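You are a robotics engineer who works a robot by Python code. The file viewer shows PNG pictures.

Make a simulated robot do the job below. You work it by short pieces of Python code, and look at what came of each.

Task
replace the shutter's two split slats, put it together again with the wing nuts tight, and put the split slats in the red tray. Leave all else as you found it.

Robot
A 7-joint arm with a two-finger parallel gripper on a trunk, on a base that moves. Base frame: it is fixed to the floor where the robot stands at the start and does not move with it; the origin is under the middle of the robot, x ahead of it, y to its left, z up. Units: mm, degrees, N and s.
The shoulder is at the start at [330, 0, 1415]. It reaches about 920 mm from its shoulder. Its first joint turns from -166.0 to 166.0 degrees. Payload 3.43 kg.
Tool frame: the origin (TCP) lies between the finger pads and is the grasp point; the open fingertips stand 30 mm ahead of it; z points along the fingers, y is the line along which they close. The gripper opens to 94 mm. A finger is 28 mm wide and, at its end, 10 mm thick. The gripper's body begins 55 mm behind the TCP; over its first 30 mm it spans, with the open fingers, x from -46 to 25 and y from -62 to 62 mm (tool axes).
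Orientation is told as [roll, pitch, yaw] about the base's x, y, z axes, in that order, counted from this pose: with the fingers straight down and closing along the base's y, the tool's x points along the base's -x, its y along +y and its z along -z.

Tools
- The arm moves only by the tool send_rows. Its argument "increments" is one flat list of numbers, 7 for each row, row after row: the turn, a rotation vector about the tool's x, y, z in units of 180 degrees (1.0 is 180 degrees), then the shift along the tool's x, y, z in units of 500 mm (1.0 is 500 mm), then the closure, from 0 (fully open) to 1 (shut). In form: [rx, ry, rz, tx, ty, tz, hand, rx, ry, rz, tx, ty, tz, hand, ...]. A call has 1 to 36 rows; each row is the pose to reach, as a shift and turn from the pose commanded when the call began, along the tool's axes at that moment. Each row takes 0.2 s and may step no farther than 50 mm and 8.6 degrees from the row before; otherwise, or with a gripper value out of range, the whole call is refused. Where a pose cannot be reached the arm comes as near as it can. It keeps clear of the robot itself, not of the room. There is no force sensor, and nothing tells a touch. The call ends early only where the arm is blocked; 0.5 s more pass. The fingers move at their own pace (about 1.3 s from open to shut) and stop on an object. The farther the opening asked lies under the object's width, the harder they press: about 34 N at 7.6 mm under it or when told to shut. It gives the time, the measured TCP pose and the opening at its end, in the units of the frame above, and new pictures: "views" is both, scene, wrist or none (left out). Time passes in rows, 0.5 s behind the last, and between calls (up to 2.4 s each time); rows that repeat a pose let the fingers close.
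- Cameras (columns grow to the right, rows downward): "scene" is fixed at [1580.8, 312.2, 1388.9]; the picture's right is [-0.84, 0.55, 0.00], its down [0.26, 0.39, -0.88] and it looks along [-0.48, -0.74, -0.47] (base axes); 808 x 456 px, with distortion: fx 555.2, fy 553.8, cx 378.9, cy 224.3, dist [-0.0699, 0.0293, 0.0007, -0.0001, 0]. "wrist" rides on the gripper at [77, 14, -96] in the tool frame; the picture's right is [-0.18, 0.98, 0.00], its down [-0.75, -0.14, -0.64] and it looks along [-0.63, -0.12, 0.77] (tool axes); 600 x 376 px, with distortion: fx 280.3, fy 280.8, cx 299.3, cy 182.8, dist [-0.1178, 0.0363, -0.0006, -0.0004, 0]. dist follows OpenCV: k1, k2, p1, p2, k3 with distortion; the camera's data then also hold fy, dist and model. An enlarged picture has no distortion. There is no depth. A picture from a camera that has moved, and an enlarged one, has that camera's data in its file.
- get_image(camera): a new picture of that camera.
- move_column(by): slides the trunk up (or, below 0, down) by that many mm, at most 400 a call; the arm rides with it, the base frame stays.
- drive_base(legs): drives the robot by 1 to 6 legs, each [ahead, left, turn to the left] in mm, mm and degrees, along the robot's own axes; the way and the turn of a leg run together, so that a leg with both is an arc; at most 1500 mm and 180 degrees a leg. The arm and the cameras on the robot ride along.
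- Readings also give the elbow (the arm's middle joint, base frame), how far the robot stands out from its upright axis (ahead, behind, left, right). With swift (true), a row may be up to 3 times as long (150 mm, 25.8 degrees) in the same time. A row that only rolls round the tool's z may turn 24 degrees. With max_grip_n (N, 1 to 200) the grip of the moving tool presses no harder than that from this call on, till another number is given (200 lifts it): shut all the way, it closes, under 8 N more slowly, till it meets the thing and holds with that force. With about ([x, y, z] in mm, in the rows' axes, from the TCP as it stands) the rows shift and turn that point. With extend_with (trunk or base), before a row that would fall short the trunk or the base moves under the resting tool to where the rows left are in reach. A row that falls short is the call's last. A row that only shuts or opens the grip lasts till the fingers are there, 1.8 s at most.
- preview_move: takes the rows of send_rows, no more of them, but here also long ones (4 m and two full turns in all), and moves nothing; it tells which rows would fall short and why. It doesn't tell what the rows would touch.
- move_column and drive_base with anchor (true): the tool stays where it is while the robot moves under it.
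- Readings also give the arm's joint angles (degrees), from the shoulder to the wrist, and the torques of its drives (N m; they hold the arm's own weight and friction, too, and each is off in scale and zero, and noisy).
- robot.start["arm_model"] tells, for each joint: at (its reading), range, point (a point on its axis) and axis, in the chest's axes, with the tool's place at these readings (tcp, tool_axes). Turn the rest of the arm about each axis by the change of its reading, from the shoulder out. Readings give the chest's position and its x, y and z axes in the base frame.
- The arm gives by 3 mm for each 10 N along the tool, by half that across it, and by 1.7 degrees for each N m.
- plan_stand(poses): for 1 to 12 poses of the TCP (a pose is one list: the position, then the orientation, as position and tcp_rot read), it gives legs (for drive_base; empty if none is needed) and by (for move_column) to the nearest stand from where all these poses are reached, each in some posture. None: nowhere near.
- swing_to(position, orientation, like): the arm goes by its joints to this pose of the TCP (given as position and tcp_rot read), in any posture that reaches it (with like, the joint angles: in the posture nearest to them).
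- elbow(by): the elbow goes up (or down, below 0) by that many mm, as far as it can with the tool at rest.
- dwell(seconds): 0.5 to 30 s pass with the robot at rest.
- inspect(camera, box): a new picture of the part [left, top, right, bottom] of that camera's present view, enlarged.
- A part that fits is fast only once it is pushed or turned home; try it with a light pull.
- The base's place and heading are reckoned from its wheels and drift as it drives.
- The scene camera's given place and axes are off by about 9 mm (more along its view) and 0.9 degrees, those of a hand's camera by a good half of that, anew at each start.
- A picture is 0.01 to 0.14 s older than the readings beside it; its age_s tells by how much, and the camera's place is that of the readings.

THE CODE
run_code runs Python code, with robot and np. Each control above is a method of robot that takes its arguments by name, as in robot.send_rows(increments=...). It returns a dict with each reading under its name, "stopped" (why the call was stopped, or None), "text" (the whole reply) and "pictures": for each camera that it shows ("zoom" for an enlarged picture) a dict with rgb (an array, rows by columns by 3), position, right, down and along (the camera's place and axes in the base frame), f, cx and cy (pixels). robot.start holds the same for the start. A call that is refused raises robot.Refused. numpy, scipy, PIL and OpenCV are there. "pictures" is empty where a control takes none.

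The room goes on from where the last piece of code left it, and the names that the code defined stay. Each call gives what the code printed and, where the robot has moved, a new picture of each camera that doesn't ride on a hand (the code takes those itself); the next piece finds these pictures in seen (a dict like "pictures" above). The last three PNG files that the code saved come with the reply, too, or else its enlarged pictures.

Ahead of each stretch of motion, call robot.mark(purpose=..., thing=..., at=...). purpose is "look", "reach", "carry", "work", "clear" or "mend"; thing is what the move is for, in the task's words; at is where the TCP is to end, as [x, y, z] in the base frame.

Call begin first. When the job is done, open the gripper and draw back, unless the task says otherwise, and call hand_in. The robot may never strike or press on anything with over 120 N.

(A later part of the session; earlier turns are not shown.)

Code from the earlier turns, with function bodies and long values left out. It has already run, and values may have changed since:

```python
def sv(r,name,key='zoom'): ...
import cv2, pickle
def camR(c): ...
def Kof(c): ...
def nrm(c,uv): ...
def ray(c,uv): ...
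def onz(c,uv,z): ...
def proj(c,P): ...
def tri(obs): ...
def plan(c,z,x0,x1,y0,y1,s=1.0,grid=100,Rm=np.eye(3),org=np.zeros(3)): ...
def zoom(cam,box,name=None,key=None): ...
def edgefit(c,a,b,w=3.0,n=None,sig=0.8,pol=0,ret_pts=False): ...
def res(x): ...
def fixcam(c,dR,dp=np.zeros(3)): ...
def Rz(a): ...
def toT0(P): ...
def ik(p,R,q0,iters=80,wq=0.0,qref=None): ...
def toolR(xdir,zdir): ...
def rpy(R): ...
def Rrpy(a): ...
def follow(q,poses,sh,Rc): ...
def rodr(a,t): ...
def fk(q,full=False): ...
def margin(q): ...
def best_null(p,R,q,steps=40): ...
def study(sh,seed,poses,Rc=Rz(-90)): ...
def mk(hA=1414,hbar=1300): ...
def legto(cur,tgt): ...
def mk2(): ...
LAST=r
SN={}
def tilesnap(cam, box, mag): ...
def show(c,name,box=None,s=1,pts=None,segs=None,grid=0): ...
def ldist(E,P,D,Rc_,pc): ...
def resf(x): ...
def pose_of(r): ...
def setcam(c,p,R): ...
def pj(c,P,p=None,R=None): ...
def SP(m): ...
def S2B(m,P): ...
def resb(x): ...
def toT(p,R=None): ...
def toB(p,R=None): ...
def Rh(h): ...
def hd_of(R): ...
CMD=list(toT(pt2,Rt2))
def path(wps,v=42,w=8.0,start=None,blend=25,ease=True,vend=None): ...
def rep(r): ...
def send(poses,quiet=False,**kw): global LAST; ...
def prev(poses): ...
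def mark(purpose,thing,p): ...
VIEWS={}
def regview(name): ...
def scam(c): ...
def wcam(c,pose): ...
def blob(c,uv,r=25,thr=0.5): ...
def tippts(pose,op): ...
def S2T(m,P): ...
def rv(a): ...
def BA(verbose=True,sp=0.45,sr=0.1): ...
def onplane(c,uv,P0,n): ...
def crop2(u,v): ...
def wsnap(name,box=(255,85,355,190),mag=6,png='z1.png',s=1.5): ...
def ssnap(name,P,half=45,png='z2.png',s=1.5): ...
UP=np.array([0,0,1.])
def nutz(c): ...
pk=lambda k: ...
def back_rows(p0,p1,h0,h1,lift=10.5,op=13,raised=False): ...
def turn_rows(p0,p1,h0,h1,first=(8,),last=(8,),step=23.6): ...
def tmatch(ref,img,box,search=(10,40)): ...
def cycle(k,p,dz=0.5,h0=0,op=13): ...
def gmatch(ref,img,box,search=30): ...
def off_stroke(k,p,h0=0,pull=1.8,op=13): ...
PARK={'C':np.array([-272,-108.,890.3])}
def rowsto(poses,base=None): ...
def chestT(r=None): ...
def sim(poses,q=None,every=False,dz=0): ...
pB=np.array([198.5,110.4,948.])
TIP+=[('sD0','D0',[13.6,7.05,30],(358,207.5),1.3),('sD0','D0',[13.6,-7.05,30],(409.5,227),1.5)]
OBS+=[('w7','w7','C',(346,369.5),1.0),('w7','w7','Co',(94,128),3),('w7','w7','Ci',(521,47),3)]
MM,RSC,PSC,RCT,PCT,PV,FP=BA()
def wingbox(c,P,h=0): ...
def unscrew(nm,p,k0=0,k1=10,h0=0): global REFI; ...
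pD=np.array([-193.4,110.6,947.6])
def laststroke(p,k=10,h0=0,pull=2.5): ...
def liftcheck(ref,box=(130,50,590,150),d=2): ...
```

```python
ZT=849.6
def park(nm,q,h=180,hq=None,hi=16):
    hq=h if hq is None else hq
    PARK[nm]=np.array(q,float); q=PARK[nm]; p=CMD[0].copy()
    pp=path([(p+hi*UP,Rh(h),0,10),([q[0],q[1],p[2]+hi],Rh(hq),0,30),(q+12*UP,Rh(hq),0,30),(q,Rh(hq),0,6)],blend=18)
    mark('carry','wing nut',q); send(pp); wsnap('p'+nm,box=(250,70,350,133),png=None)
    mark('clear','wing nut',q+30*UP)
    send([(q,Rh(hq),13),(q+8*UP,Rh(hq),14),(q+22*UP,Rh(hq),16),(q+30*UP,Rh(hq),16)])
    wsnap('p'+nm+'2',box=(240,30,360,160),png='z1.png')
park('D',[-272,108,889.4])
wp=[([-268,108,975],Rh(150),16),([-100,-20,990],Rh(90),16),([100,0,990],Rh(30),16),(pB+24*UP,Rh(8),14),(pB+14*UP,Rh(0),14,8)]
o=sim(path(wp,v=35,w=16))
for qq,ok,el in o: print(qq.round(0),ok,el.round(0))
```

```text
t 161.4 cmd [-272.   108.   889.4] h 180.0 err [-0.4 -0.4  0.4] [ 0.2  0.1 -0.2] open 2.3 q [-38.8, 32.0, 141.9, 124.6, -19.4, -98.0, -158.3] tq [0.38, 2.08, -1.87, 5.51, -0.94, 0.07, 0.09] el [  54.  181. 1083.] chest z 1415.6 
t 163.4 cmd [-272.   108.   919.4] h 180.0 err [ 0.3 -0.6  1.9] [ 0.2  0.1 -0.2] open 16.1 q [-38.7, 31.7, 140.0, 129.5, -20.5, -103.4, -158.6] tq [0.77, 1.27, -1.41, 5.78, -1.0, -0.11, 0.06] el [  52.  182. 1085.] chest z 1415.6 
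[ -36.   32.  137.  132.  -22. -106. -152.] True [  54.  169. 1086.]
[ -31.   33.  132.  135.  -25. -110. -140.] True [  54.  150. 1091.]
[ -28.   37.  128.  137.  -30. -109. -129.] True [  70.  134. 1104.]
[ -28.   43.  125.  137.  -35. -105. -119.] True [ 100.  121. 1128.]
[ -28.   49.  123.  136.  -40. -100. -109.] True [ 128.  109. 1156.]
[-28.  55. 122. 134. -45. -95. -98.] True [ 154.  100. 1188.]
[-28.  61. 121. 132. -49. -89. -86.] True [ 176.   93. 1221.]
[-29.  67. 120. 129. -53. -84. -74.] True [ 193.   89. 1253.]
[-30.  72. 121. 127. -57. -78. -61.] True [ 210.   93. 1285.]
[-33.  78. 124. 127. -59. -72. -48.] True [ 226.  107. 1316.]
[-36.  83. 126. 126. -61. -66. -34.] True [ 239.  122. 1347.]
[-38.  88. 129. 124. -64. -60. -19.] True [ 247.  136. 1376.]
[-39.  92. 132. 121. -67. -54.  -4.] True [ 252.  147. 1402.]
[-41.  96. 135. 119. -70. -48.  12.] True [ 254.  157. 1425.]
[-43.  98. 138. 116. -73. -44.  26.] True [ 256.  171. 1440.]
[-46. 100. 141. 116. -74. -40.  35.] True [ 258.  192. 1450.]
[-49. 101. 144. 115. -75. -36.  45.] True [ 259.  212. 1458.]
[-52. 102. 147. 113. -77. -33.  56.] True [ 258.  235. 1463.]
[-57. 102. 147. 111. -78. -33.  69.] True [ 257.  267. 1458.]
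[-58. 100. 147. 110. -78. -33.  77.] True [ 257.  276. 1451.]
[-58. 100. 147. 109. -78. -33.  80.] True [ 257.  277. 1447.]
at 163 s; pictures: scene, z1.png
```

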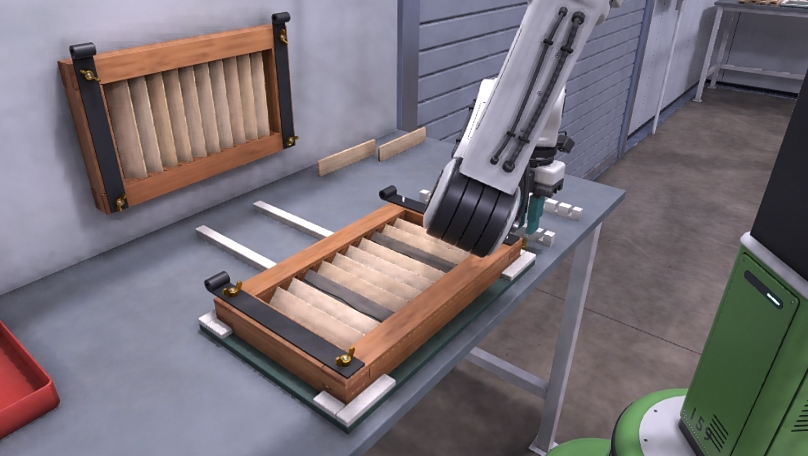

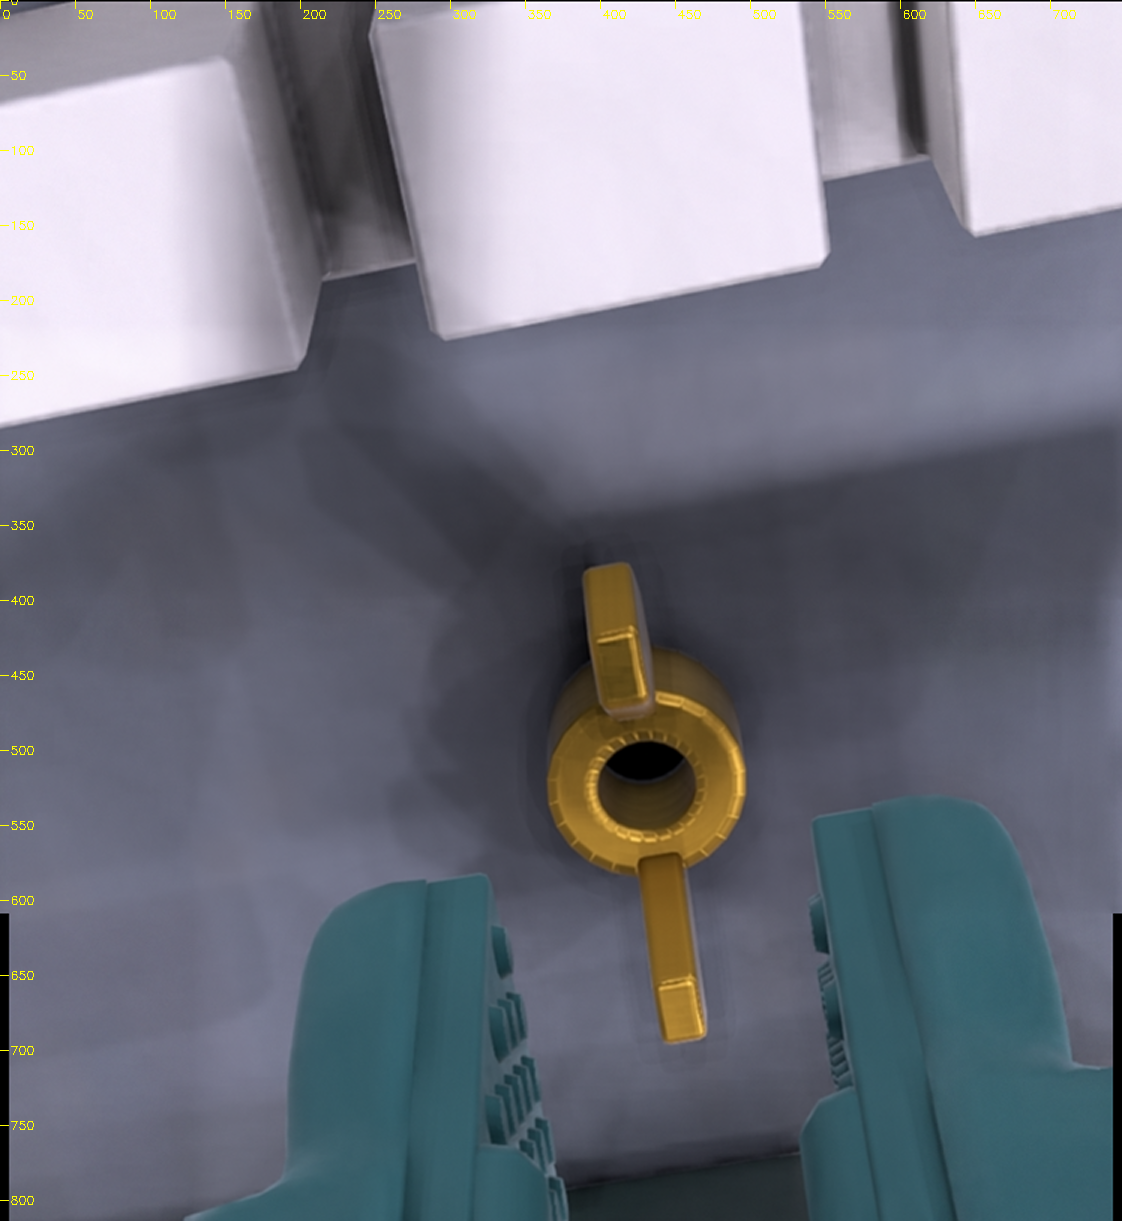

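```python
c3=wcam(SN['w3'],PV['w3']); print(onz(c3,[(263,785),(294,766),(566,588),(607.5,561)],873.5))
sc=scam(SN['s2']); print(onz(sc,[(1377,7),(1733,112),(1718,270),(1162,85)],873.5))
c=wcam(SN['pD2'],VIEWS['pD2']['cmd']); print('parked D',onz(c,[(431,524)],ZT+8.3),onz(c,[(413,447),(453,673)],ZT+18.2))
c=wcam(SN['eD'],VIEWS['eD']['cmd']); 
c=wcam(SN['D0'],PV['D0']); print('strap edges',onz(c,[(255,309),(865,199),(400,578),(865,507)],907))
c=wcam(SN['w4'],PV['w4']); print('strap edges',onz(c,[(10,565),(950,362),(20,836),(800,684)],907))
pS=np.array([-194,-43,934.2])
wp=[([-262,100,968],Rh(165),25),(pS+[0,10,40],Rh(100),44),(pS+16*UP,Rh(90),44,12)]
pp=path(wp,v=30,w=8); prev(pp); o=sim(pp+path([(pS,Rh(90),44),(pS+30*UP,Rh(90),44),([-382,-43,964],Rh(90),44),([-382,-43,880],Rh(90),44)],start=pp[-1]))
for qq,ok,el in o[::3]: print(qq.round(0),ok,el.round(0))
```

```text
[[-449.864 -152.277  873.5  ]
 [-435.497 -152.676  873.5  ]
 [-322.338 -152.967  873.5  ]
 [-307.355 -153.044  873.5  ]]
[[-433.592 -127.555  873.5  ]
 [-434.128   44.556  873.5  ]
 [-306.699  101.379  873.5  ]
 [-306.777 -153.457  873.5  ]]
parked D [[-273.581  107.006  857.9  ]] [[-286.136  107.094  867.8  ]
 [-262.175  107.088  867.8  ]]
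strap edges [[-178.373  127.96   907.   ]
 [-178.424   72.373  907.   ]
 [-209.411  120.059  907.   ]
 [-209.824   72.566  907.   ]]
strap edges [[-178.884  -38.963  907.   ]
 [-179.441 -136.464  907.   ]
 [-210.297  -24.963  907.   ]
 [-210.55  -117.091  907.   ]]
14 rows: every row is in reach
[ -37.   32.  138.  131.  -22. -105. -155.] True [  54.  174. 1086.]
[ -31.   35.  127.  134.  -30. -109. -133.] True [  68.  144. 1100.]
[ -25.   43.  118.  130.  -38. -103. -110.] True [  94.  106. 1130.]
[-20.  51. 113. 125. -46. -96. -87.] True [ 118.   68. 1170.]
[-17.  56. 114. 119. -49. -89. -70.] True [ 125.   47. 1192.]
[-13.  55. 112. 119. -50. -91. -70.] True [ 113.   34. 1191.]
[  9.  47. 100. 110. -46. -97. -78.] True [   2.  -12. 1156.]
[ 19.  41.  97.  96. -41. -90. -77.] True [ -53.   -7. 1134.]
at 163 s; pictures: scene
```

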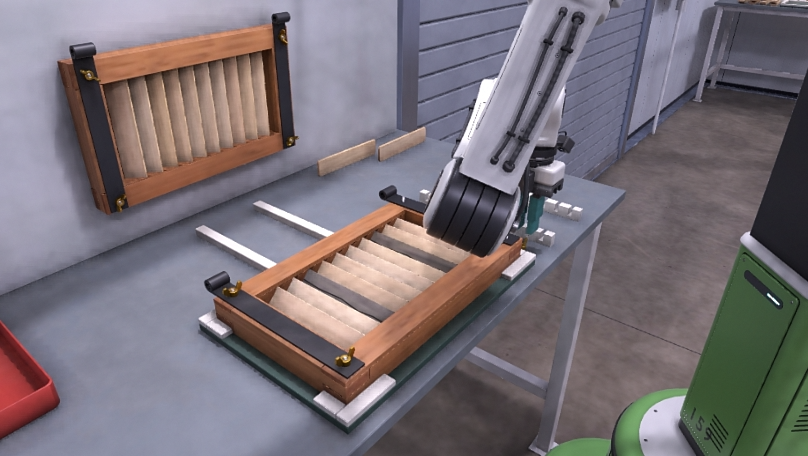

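```python
pS=np.array([-194.4,-43,933.6]); hS=89.8
mark('reach','strap',pS)
wp=[([-262,100,968],Rh(165),25),(pS+[0,10,40],Rh(100),37),(pS+12*UP,Rh(hS),37,12)]
send(path(wp,v=30,w=8))
wsnap('S0',box=(215,0,385,240),mag=4,png='z1.png',s=1.2); ssnap('sS0',pS-[0,0,25]);
```

```text
t 166.5 cmd [-194.4  -43.   945.6] h 89.8 err [ 1.8 -0.6  1. ] [ 0.3 -0.2 -0.1] open 37.3 q [-11.7, 61.6, 117.6, 116.9, -52.3, -81.6, -73.0] tq [-0.13, 11.86, -5.65, 2.94, -0.98, 0.0, 0.1] el [ 124.   13. 1224.] chest z 1415.3
at 167 s; pictures: scene, z1.png, z2.png
```

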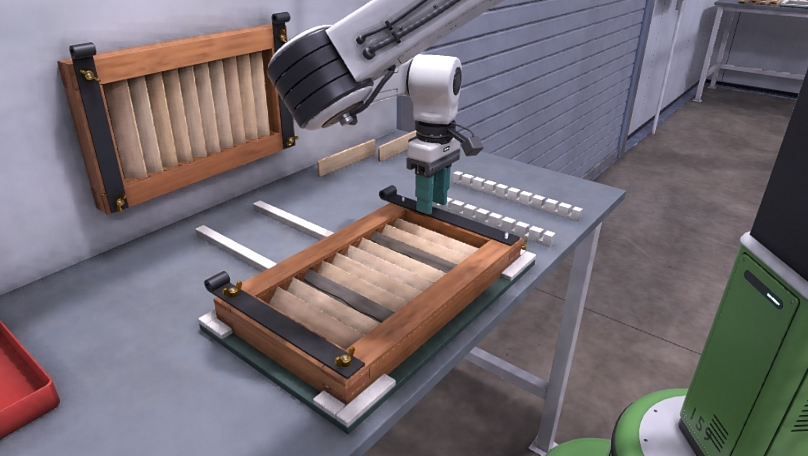

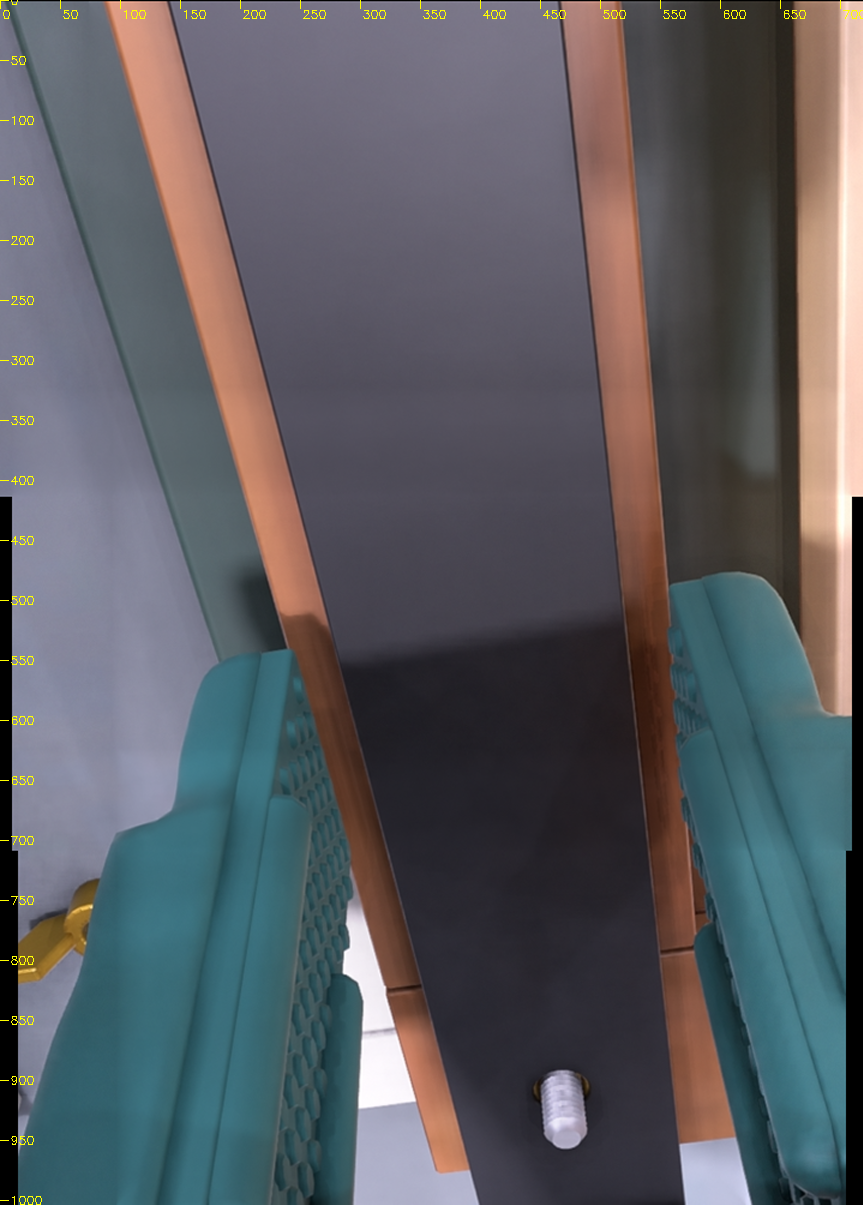

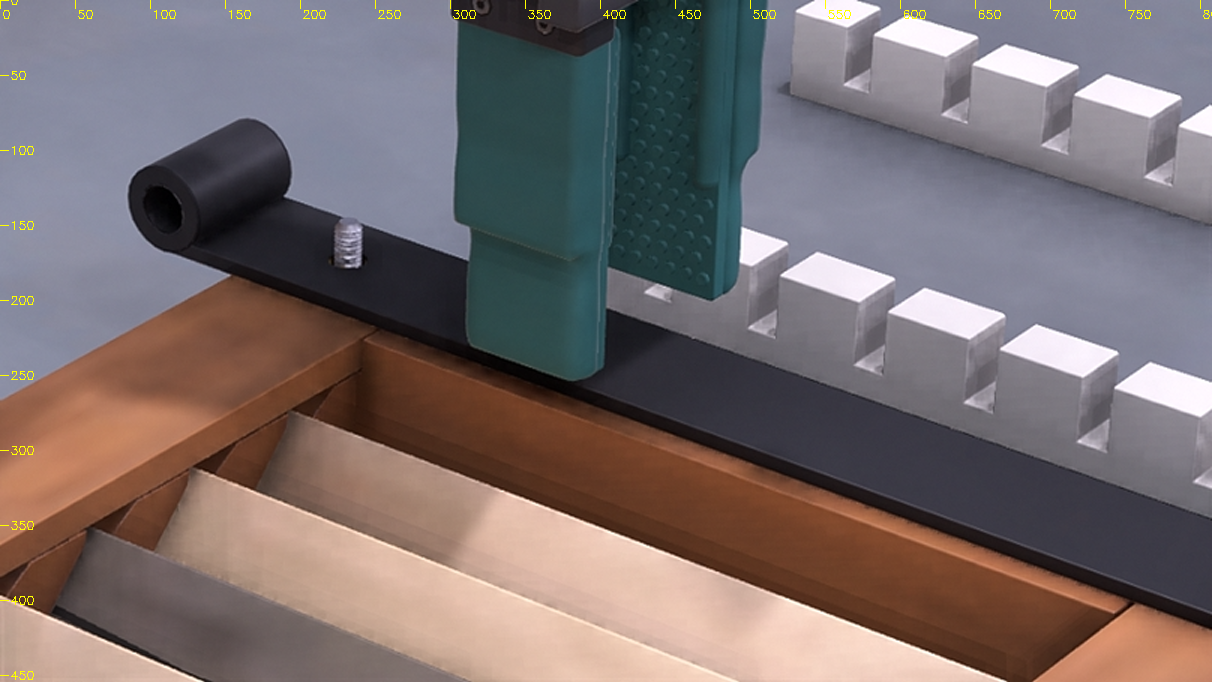

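```python
def line_on(c,a,b,z,w=4,pol=0):
    E,sd,m,n=edgefit(c,a,b,w=w,sig=1.0,pol=pol); uv=E[:,:2]*c['f']+[c['cx'],c['cy']]; P=onz(c,uv,z); d=P[1]-P[0]
    return P,np.degrees(np.arctan2(d[1],d[0])),round(sd,2)
c=wcam(SN['S0'],VIEWS['S0']['cmd'])
for a,b,z in [((143,15),(345,800),907),((468,15),(548,780),907),((92,15),(230,520),904),((518,15),(553,470),904)]:
    print(line_on(c,a,b,z))
print(onz(c,[(471,948)],916.9))
s_=scam(SN['sS0']); print(pj(s_,tippts(VIEWS['S0']['cmd'],37.3)),pj(s_,[-194.31,-108.77,916.91]))
```

```text
(array([[-210.825,   24.136,  907.   ],
       [-210.789,  -81.394,  907.   ]]), np.float64(-89.97995898307502), 0.29)
(array([[-179.046,   18.13 ,  907.   ],
       [-179.28 ,  -83.291,  907.   ]]), np.float64(-90.13245926030132), 0.53)
(array([[-216.12 ,   24.874,  904.   ],
       [-216.74 ,  -32.106,  904.   ]]), np.float64(-90.62342830686825), 0.48)
(array([[-173.951,   16.824,  904.   ],
       [-173.925,  -33.099,  904.   ]]), np.float64(-89.96956980853432), 0.11)
[[-195.189 -108.946  916.9  ]]
[[476.079 202.643]
 [401.737 177.212]
 [405.832 245.611]
 [330.761 218.872]] [[233.963 148.286]]
at 167 s; pictures: none, as the robot has not moved
```

```python
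pS=np.array([-194.9,-43,933.4]); hS=89.9
mark('reach','strap',pS)
send([(pS+6*UP,Rh(hS),37),(pS+1.5*UP,Rh(hS),37),(pS,Rh(hS),37),(pS,Rh(hS),0)])
wsnap('S1',box=(215,0,385,240),mag=4,png=None); ssnap('sS1',pS-[0,0,25],png='z1.png')
mark('carry','strap',pS+22*UP)
send([(pS+z*UP,Rh(hS),0) for z in (1.5,4,8,13,18,22)])
wsnap('S2',box=(215,0,385,240),mag=4,png='z2.png',s=1); SN['sS2']=tilesnap('scene',[370,165,540,260],5); show(SN['sS2'],'z3.png',s=1.5)
```

```text
t 168.1 cmd [-194.9  -43.   933.4] h 89.9 err [ 2.  -0.1  2.2] [-0.  -0.1 -0.2] open 32.1 q [-11.7, 60.7, 118.5, 115.7, -51.0, -80.7, -72.8] tq [0.32, 10.59, -4.64, 2.71, -0.97, 0.19, 0.06] el [ 124.   19. 1217.] chest z 1415.3 
t 169.6 cmd [-194.9  -43.   955.4] h 89.9 err [-0.   0.6  0.5] [ 0.1 -0.  -0.2] open 32.0 q [-11.7, 61.7, 116.5, 118.2, -52.6, -83.0, -73.6] tq [0.36, 12.06, -6.53, 3.37, -1.2, -0.09, 0.03] el [ 125.   15. 1227.] chest z 1415.2
at 170 s; pictures: scene, z1.png, z2.png, z3.png
```

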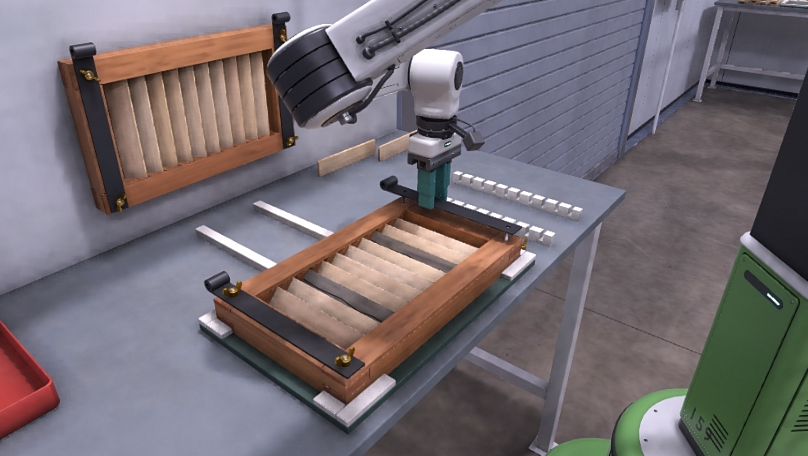

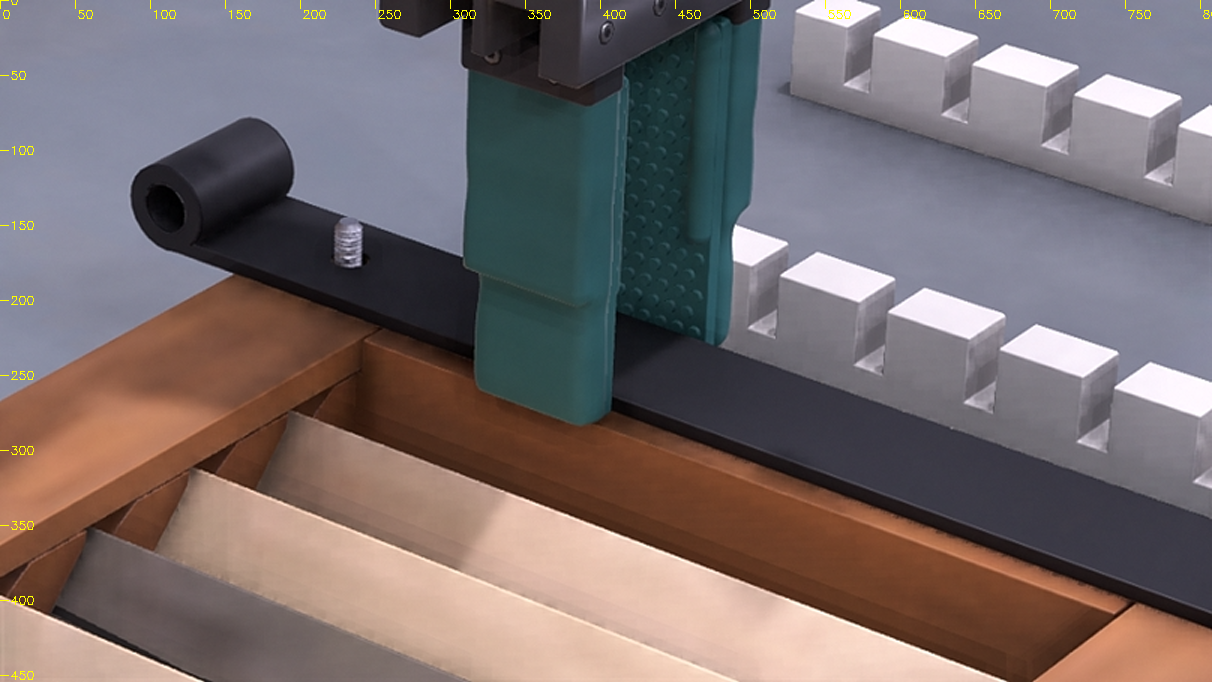

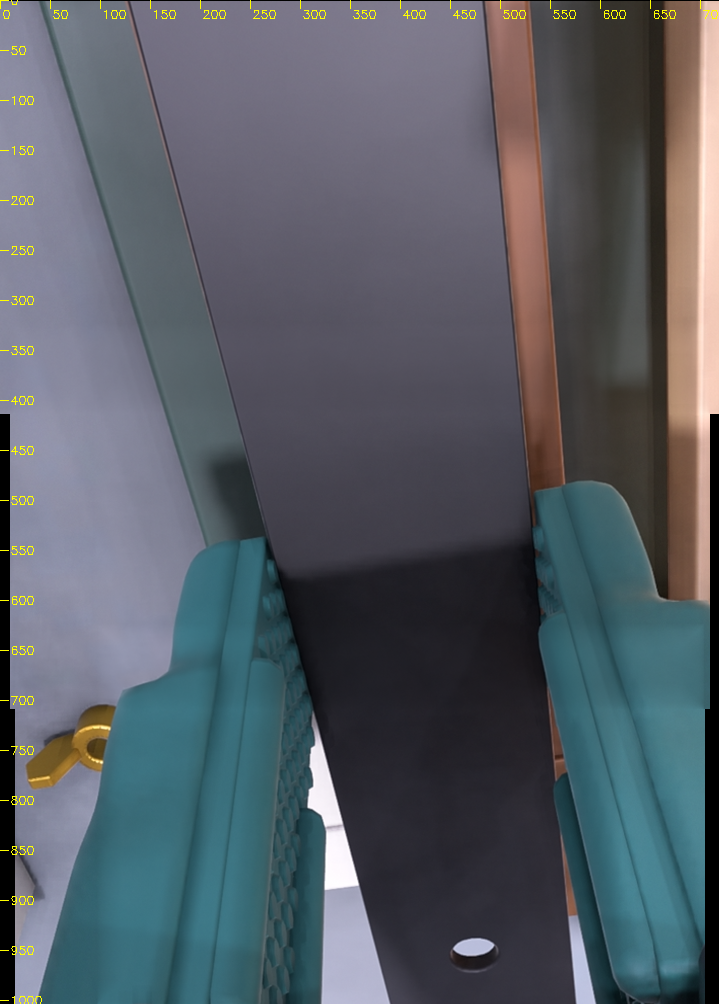

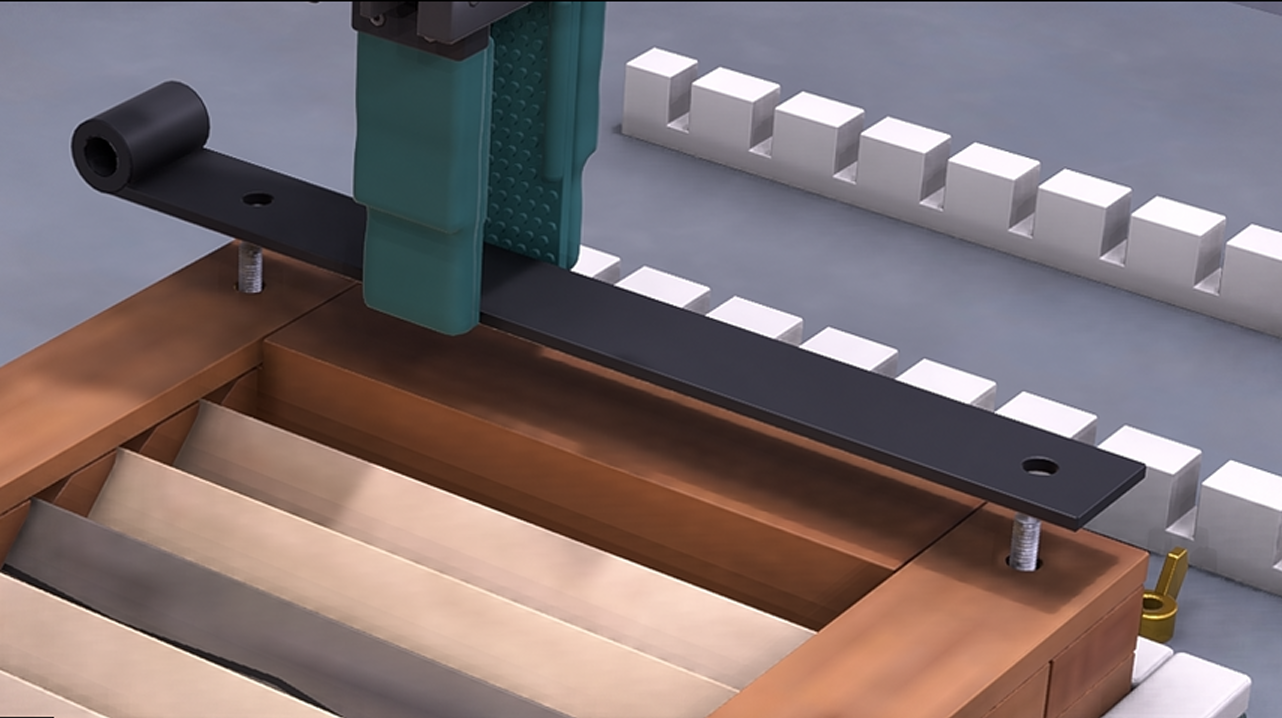

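```python
q=np.array([-378.5,-43,879.0]); PARK['sCD']=q; p=CMD[0].copy()
pp=path([([p[0]-25,p[1],p[2]+3],Rh(hS),0,20),([q[0],q[1],p[2]-12],Rh(hS),0,26),(q+12*UP,Rh(hS),0,22),(q,Rh(hS),0,5)],blend=20)
mark('carry','strap',q); send(pp)
wsnap('S3',box=(215,0,385,240),mag=4,png='z1.png',s=1); ssnap('sS3',q-[0,0,15]);
```

```text
t 172.9 cmd [-378.5  -43.   879. ] h 89.9 err [ 0.1 -1.1  1.2] [ 0.1 -0.  -0.2] open 32.0 q [21.7, 46.6, 103.1, 92.8, -45.6, -82.5, -80.7] tq [0.33, 12.93, -6.51, 3.94, -1.11, 0.02, 0.13] el [ -55.  -29. 1155.] chest z 1415.3
at 173 s; pictures: scene, z1.png, z2.png
```

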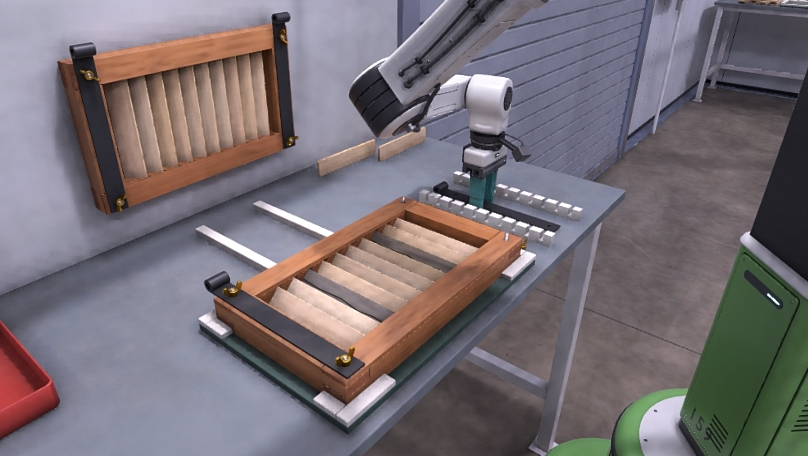

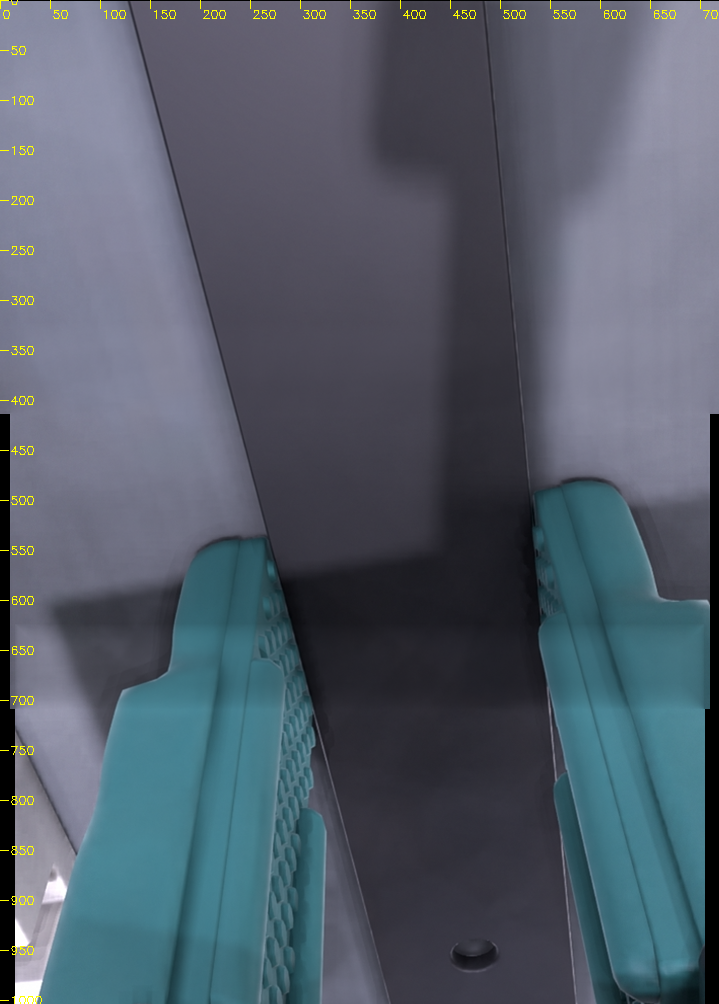

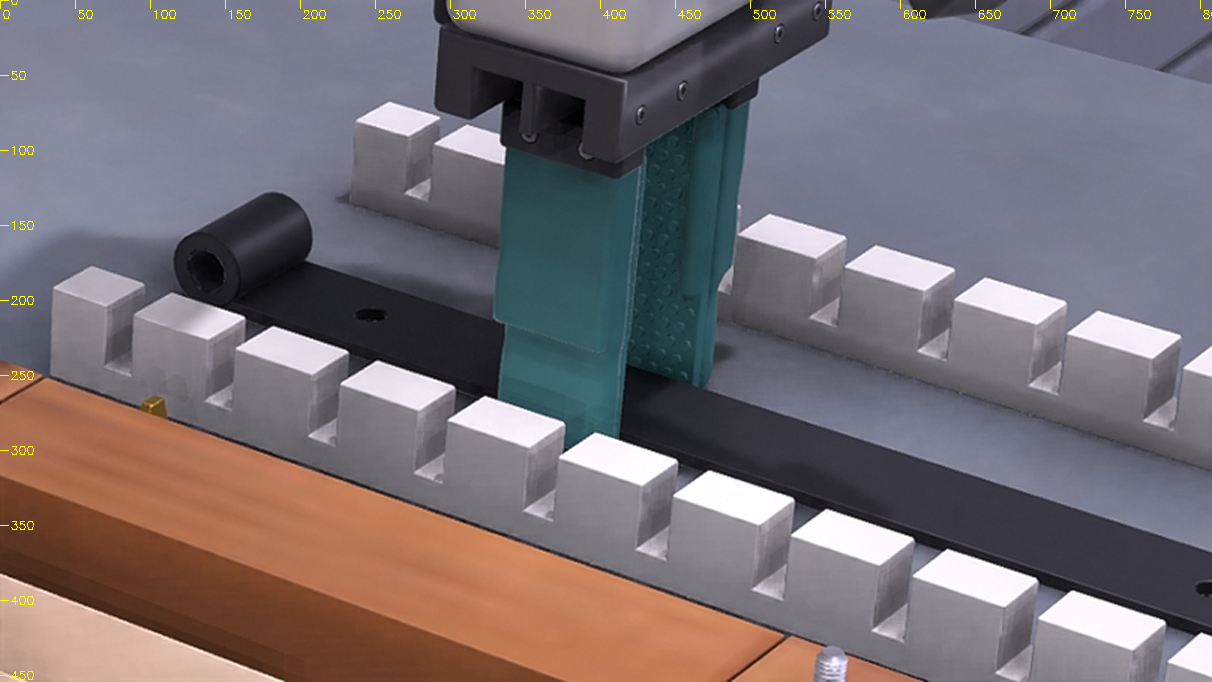

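```python
q=PARK['sCD']; pA=np.array([200.3,-109.9,947.6])
mark('clear','strap',q+40*UP)
send([(q,Rh(hS),40),(q+10*UP,Rh(hS),40),(q+32*UP,Rh(hS),40)])
wsnap('S4',box=(215,0,385,240),mag=4,png=None)
pp=path([([-365,-45,975],Rh(85),35),([120,-100,990],Rh(12),14),(pA+30*UP,Rh(0),14),(pA+14*UP,Rh(0),14,8)],v=44,w=8)
prev(pp); o=sim(pp); print(o[-1])
mark('reach','wing nut',pA); send(pp)
wsnap('A0',box=(235,50,375,175),png='z1.png'); ssnap('sA0',pA-[0,0,25]);
```

```text
t 174.4 cmd [-378.5  -43.   911. ] h 89.9 err [-1.2 -1.1  1.9] [ 0.1 -0.  -0.2] open 39.7 q [21.2, 48.2, 101.2, 97.5, -47.1, -86.8, -82.2] tq [0.64, 12.41, -5.84, 3.4, -1.06, -0.1, 0.09] el [ -51.  -36. 1161.] chest z 1415.3 
18 rows: every row is in reach
(array([-39.274,  86.887, 128.188,  84.965, -90.002, -51.711,  85.165]), True, array([ 248.971,  145.196, 1371.609]))
t 178.5 cmd [ 200.3 -109.9  961.6] h 0.0 err [-0.9  0.3  1.9] [ 0.2  0.1 -0.1] open 13.9 q [-39.6, 86.6, 127.7, 85.0, -89.7, -52.3, 85.3] tq [0.09, 19.98, -6.66, -1.26, -0.71, -0.03, 0.06] el [ 248.  145. 1369.] chest z 1415.5
at 179 s; pictures: scene, z1.png, z2.png
```

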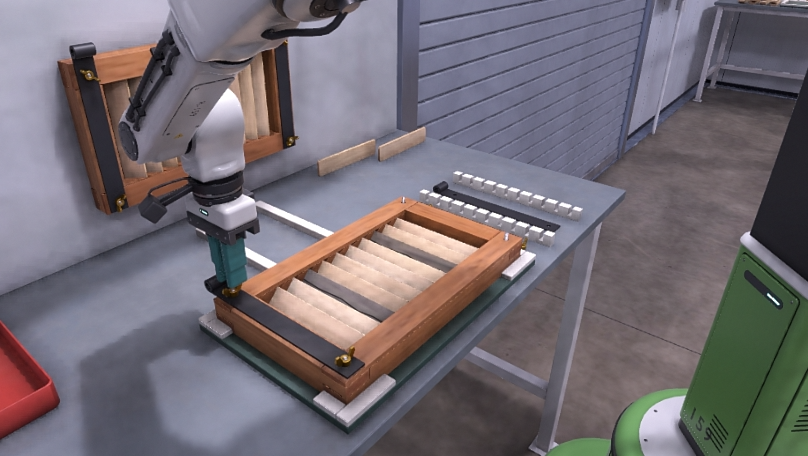

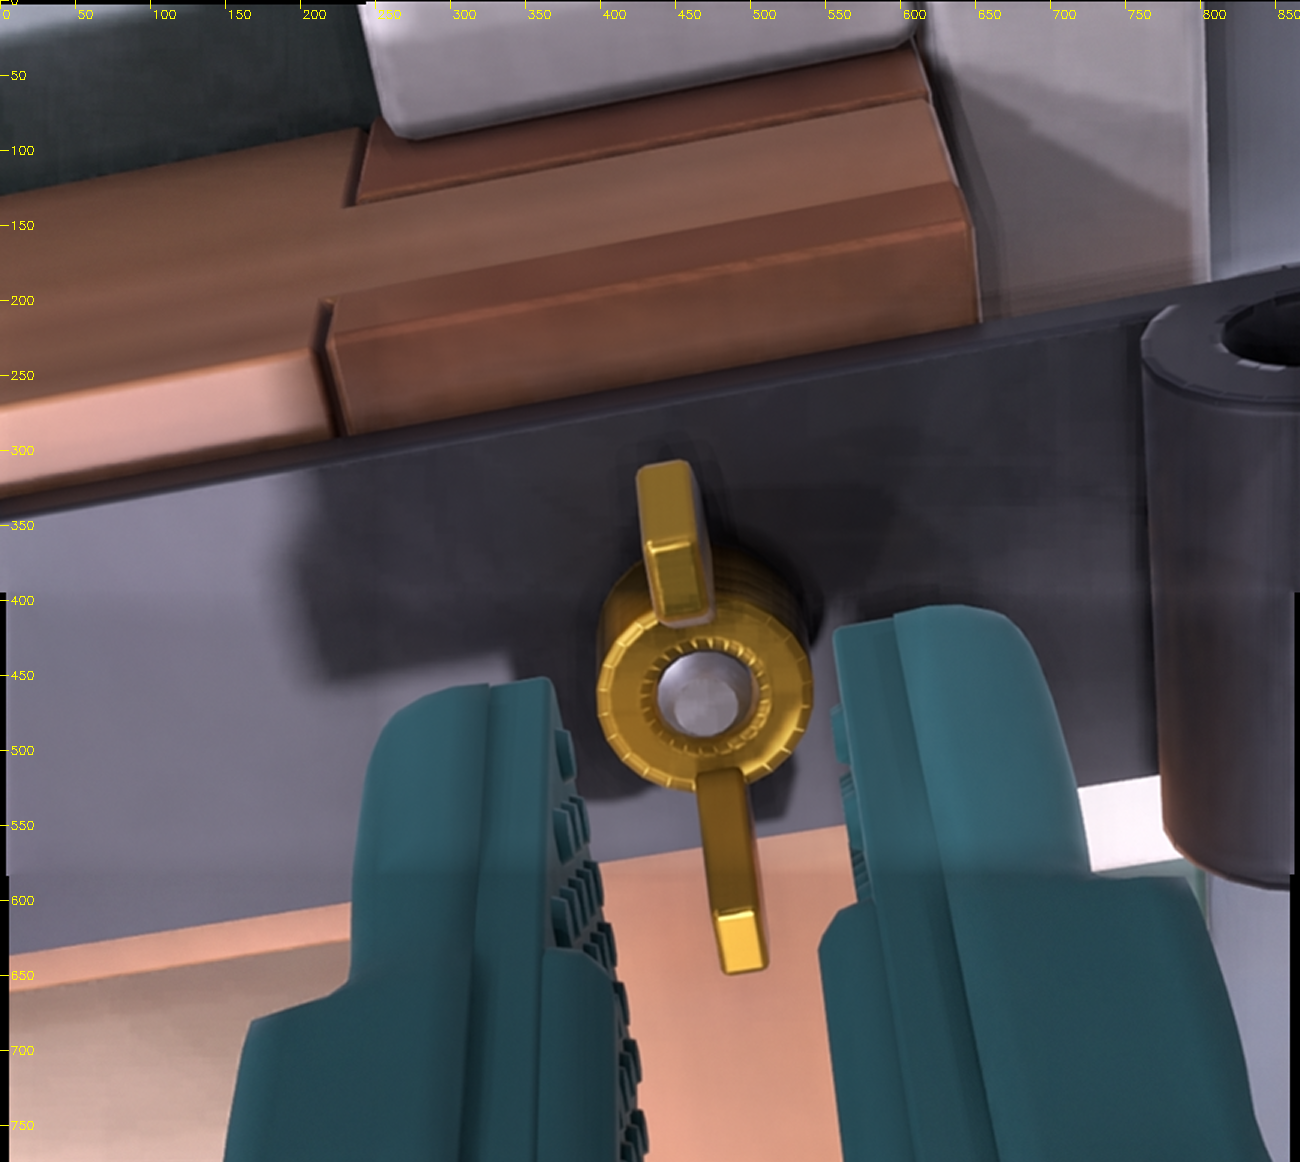

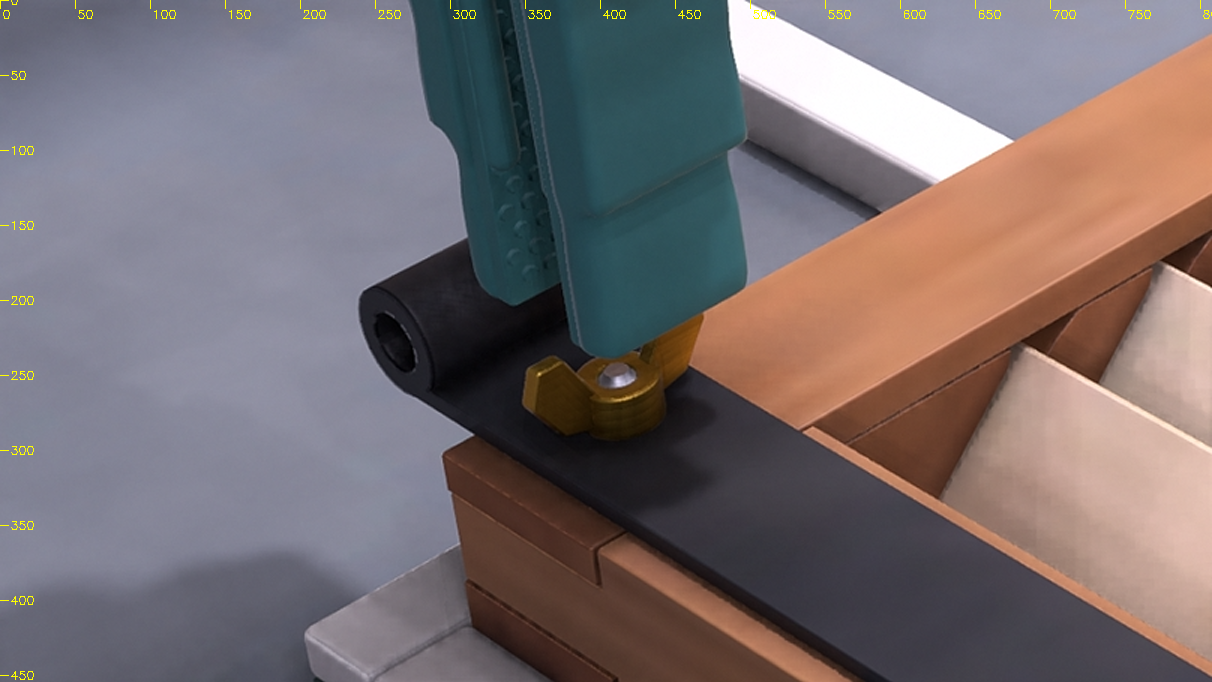

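```python
OBS+=[('A0','A0','A',(470.3,471),1.0),('sA0','scene','A',(410.5,246.5),1.0),('A0','A0','Ao',(644,146),3),('A0','A0','Ai',(218,227),3)]
TIP+=[('sA0','A0',[13.6,6.95,30],(343,204.5),1.5),('sA0','A0',[13.6,-6.95,30],(380,230),1.8)]
OBS+=[('S0','S0','C',(471,939),2.0),('sS0','scene','C',(232.5,147),1.2)]
OBS=[o for o in OBS if o[0]!='S0']
MM,RSC,PSC,RCT,PCT,PV,FP=BA()
c=wcam(SN['A0'],VIEWS['A0']['cmd']); print(onz(c,(470.3,471),916.9)); c=wcam(SN['D0'],VIEWS['D0']['cmd']); print(onz(c,(472.3,475.3),916.9))
```

```text
{'ox': (3.88, 0.3), 'oy': (0.51, 0.27), 'oth': (-0.1, 0.05), 'L': (219.31, 0.24), 'W': (129.31, 0.23), 'Wi': (89.69, 0.2), 'zt': (903.7, 0.38), 'tc': (6.99, 0.42), 'sx': (197.78, 0.21), 'sy': (109.68, 0.17), 'zs': (916.82, 0.31), 'sw': (15.34, 0.23), 'ts': (3.14, 0.41), 'ye': (127.27, 0.27), 'Li': (176.5, 0.32)}
scene [-0.027  0.019 -0.138 11.272  4.791  1.594] handeye [-0.04   0.037  0.04   0.052  0.026 -0.216] bias [-0.027  0.081  0.993  0.08   0.046 -0.011]
A0 [-0.62 -0.02  0.41  0.06  0.04 -0.02]
D0 [-0.32 -0.03  0.09 -0.03  0.04  0.03]
w2 [ 0.05 -0.26 -0.42 -0.03 -0.03 -0.  ]
w3 [ 0.7   0.45 -0.45  0.02  0.01 -0.08]
w4 [ 0.19 -0.31  0.14  0.03 -0.04 -0.04]
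w7 [ 0.02  0.22  0.41  0.07 -0.02  0.02]
{'fw1': array([-181.73, -108.72,  925.07]), 'fw2': array([-206.55, -108.75,  925.02])}
{'A': array([ 201.47, -109.51,  916.82]), 'B': array([201.85, 109.85, 916.82]), 'C': array([-194.09, -108.83,  916.82]), 'D': array([-193.71,  110.53,  916.82])}
[(('s2', 'scene', 'D'), array([-1.9, -3.1])), (('s2', 'scene', 'Ar'), array([-2.4, -1.8])), (('s3f', 'w3', [13.6, 30, 30]), array([ 3. , -1.3])), (('s4', 'w4', [13.6, 9, 30]), array([2.6, 1.2])), (('sD0', 'D0', [13.6, 7.05, 30]), array([2.8, 1.7]))]
[[ 202.363 -109.532  916.9  ]]
[[-193.225  110.575  916.9  ]]
at 179 s; pictures: none, as the robot has not moved
```

```python
pA=np.array([201.9,-109.5,947.5])
mark('reach','wing nut',pA); send([(pA+7*UP,Rh(0),13),(pA+2*UP,Rh(0),13),(pA,Rh(0),13)])
ok=unscrew('A',pA,0,10); rep(LAST); wsnap('wk',box=(255,70,355,175),png='z3.png')
if ok: laststroke(pA); wsnap('eA',box=(250,70,350,133),png='z1.png')
```

```text
t 179.8 cmd [ 201.9 -109.5  947.5] h 0.0 err [ 0.9 -0.4  0.8] [ 0.3  0.2 -0.1] open 13.0 q [-40.7, 83.3, 125.5, 83.1, -87.0, -54.3, 86.4] tq [-0.17, 19.46, -6.64, -0.91, -0.69, 0.06, 0.08] el [ 250.  152. 1346.] chest z 1412.0 
t 185.9 cmd [ 201.9 -109.5  948. ] h 0.0 err [0.9 1.3 2. ] [ 0.2  0.2 -0.1] open 13.5 q [-41.0, 83.0, 124.8, 83.5, -86.2, -54.8, 86.1] tq [0.57, 19.31, -6.74, -1.84, -0.74, 0.03, 0.06] el [ 250.  157. 1347.] chest z 1413.2 
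2 [-2.  -1.5] 0.88 0.93 | 3 [-1.25 -4.  ] 1.0 1.65 | 4 [-1.5 -5. ] 0.96 1.94 | 5 [-0.75 -6.5 ] 0.98 2.37 | 6 [ 0.5 -9.5] 0.97 3.23 | CHECK
t 214.3 cmd [ 201.9 -109.5  950.5] h 0.0 err [-1.2  0.6  1.4] [ 0.2 -0.  -0.3] open 13.5 q [-41.5, 82.2, 123.7, 83.5, -85.0, -56.1, 86.2] tq [0.0, 18.68, -7.31, -1.46, -0.79, 0.04, 0.01] el [ 246.  157. 1343.] chest z 1414.5
at 214 s; pictures: scene, z2.png, z3.png
```

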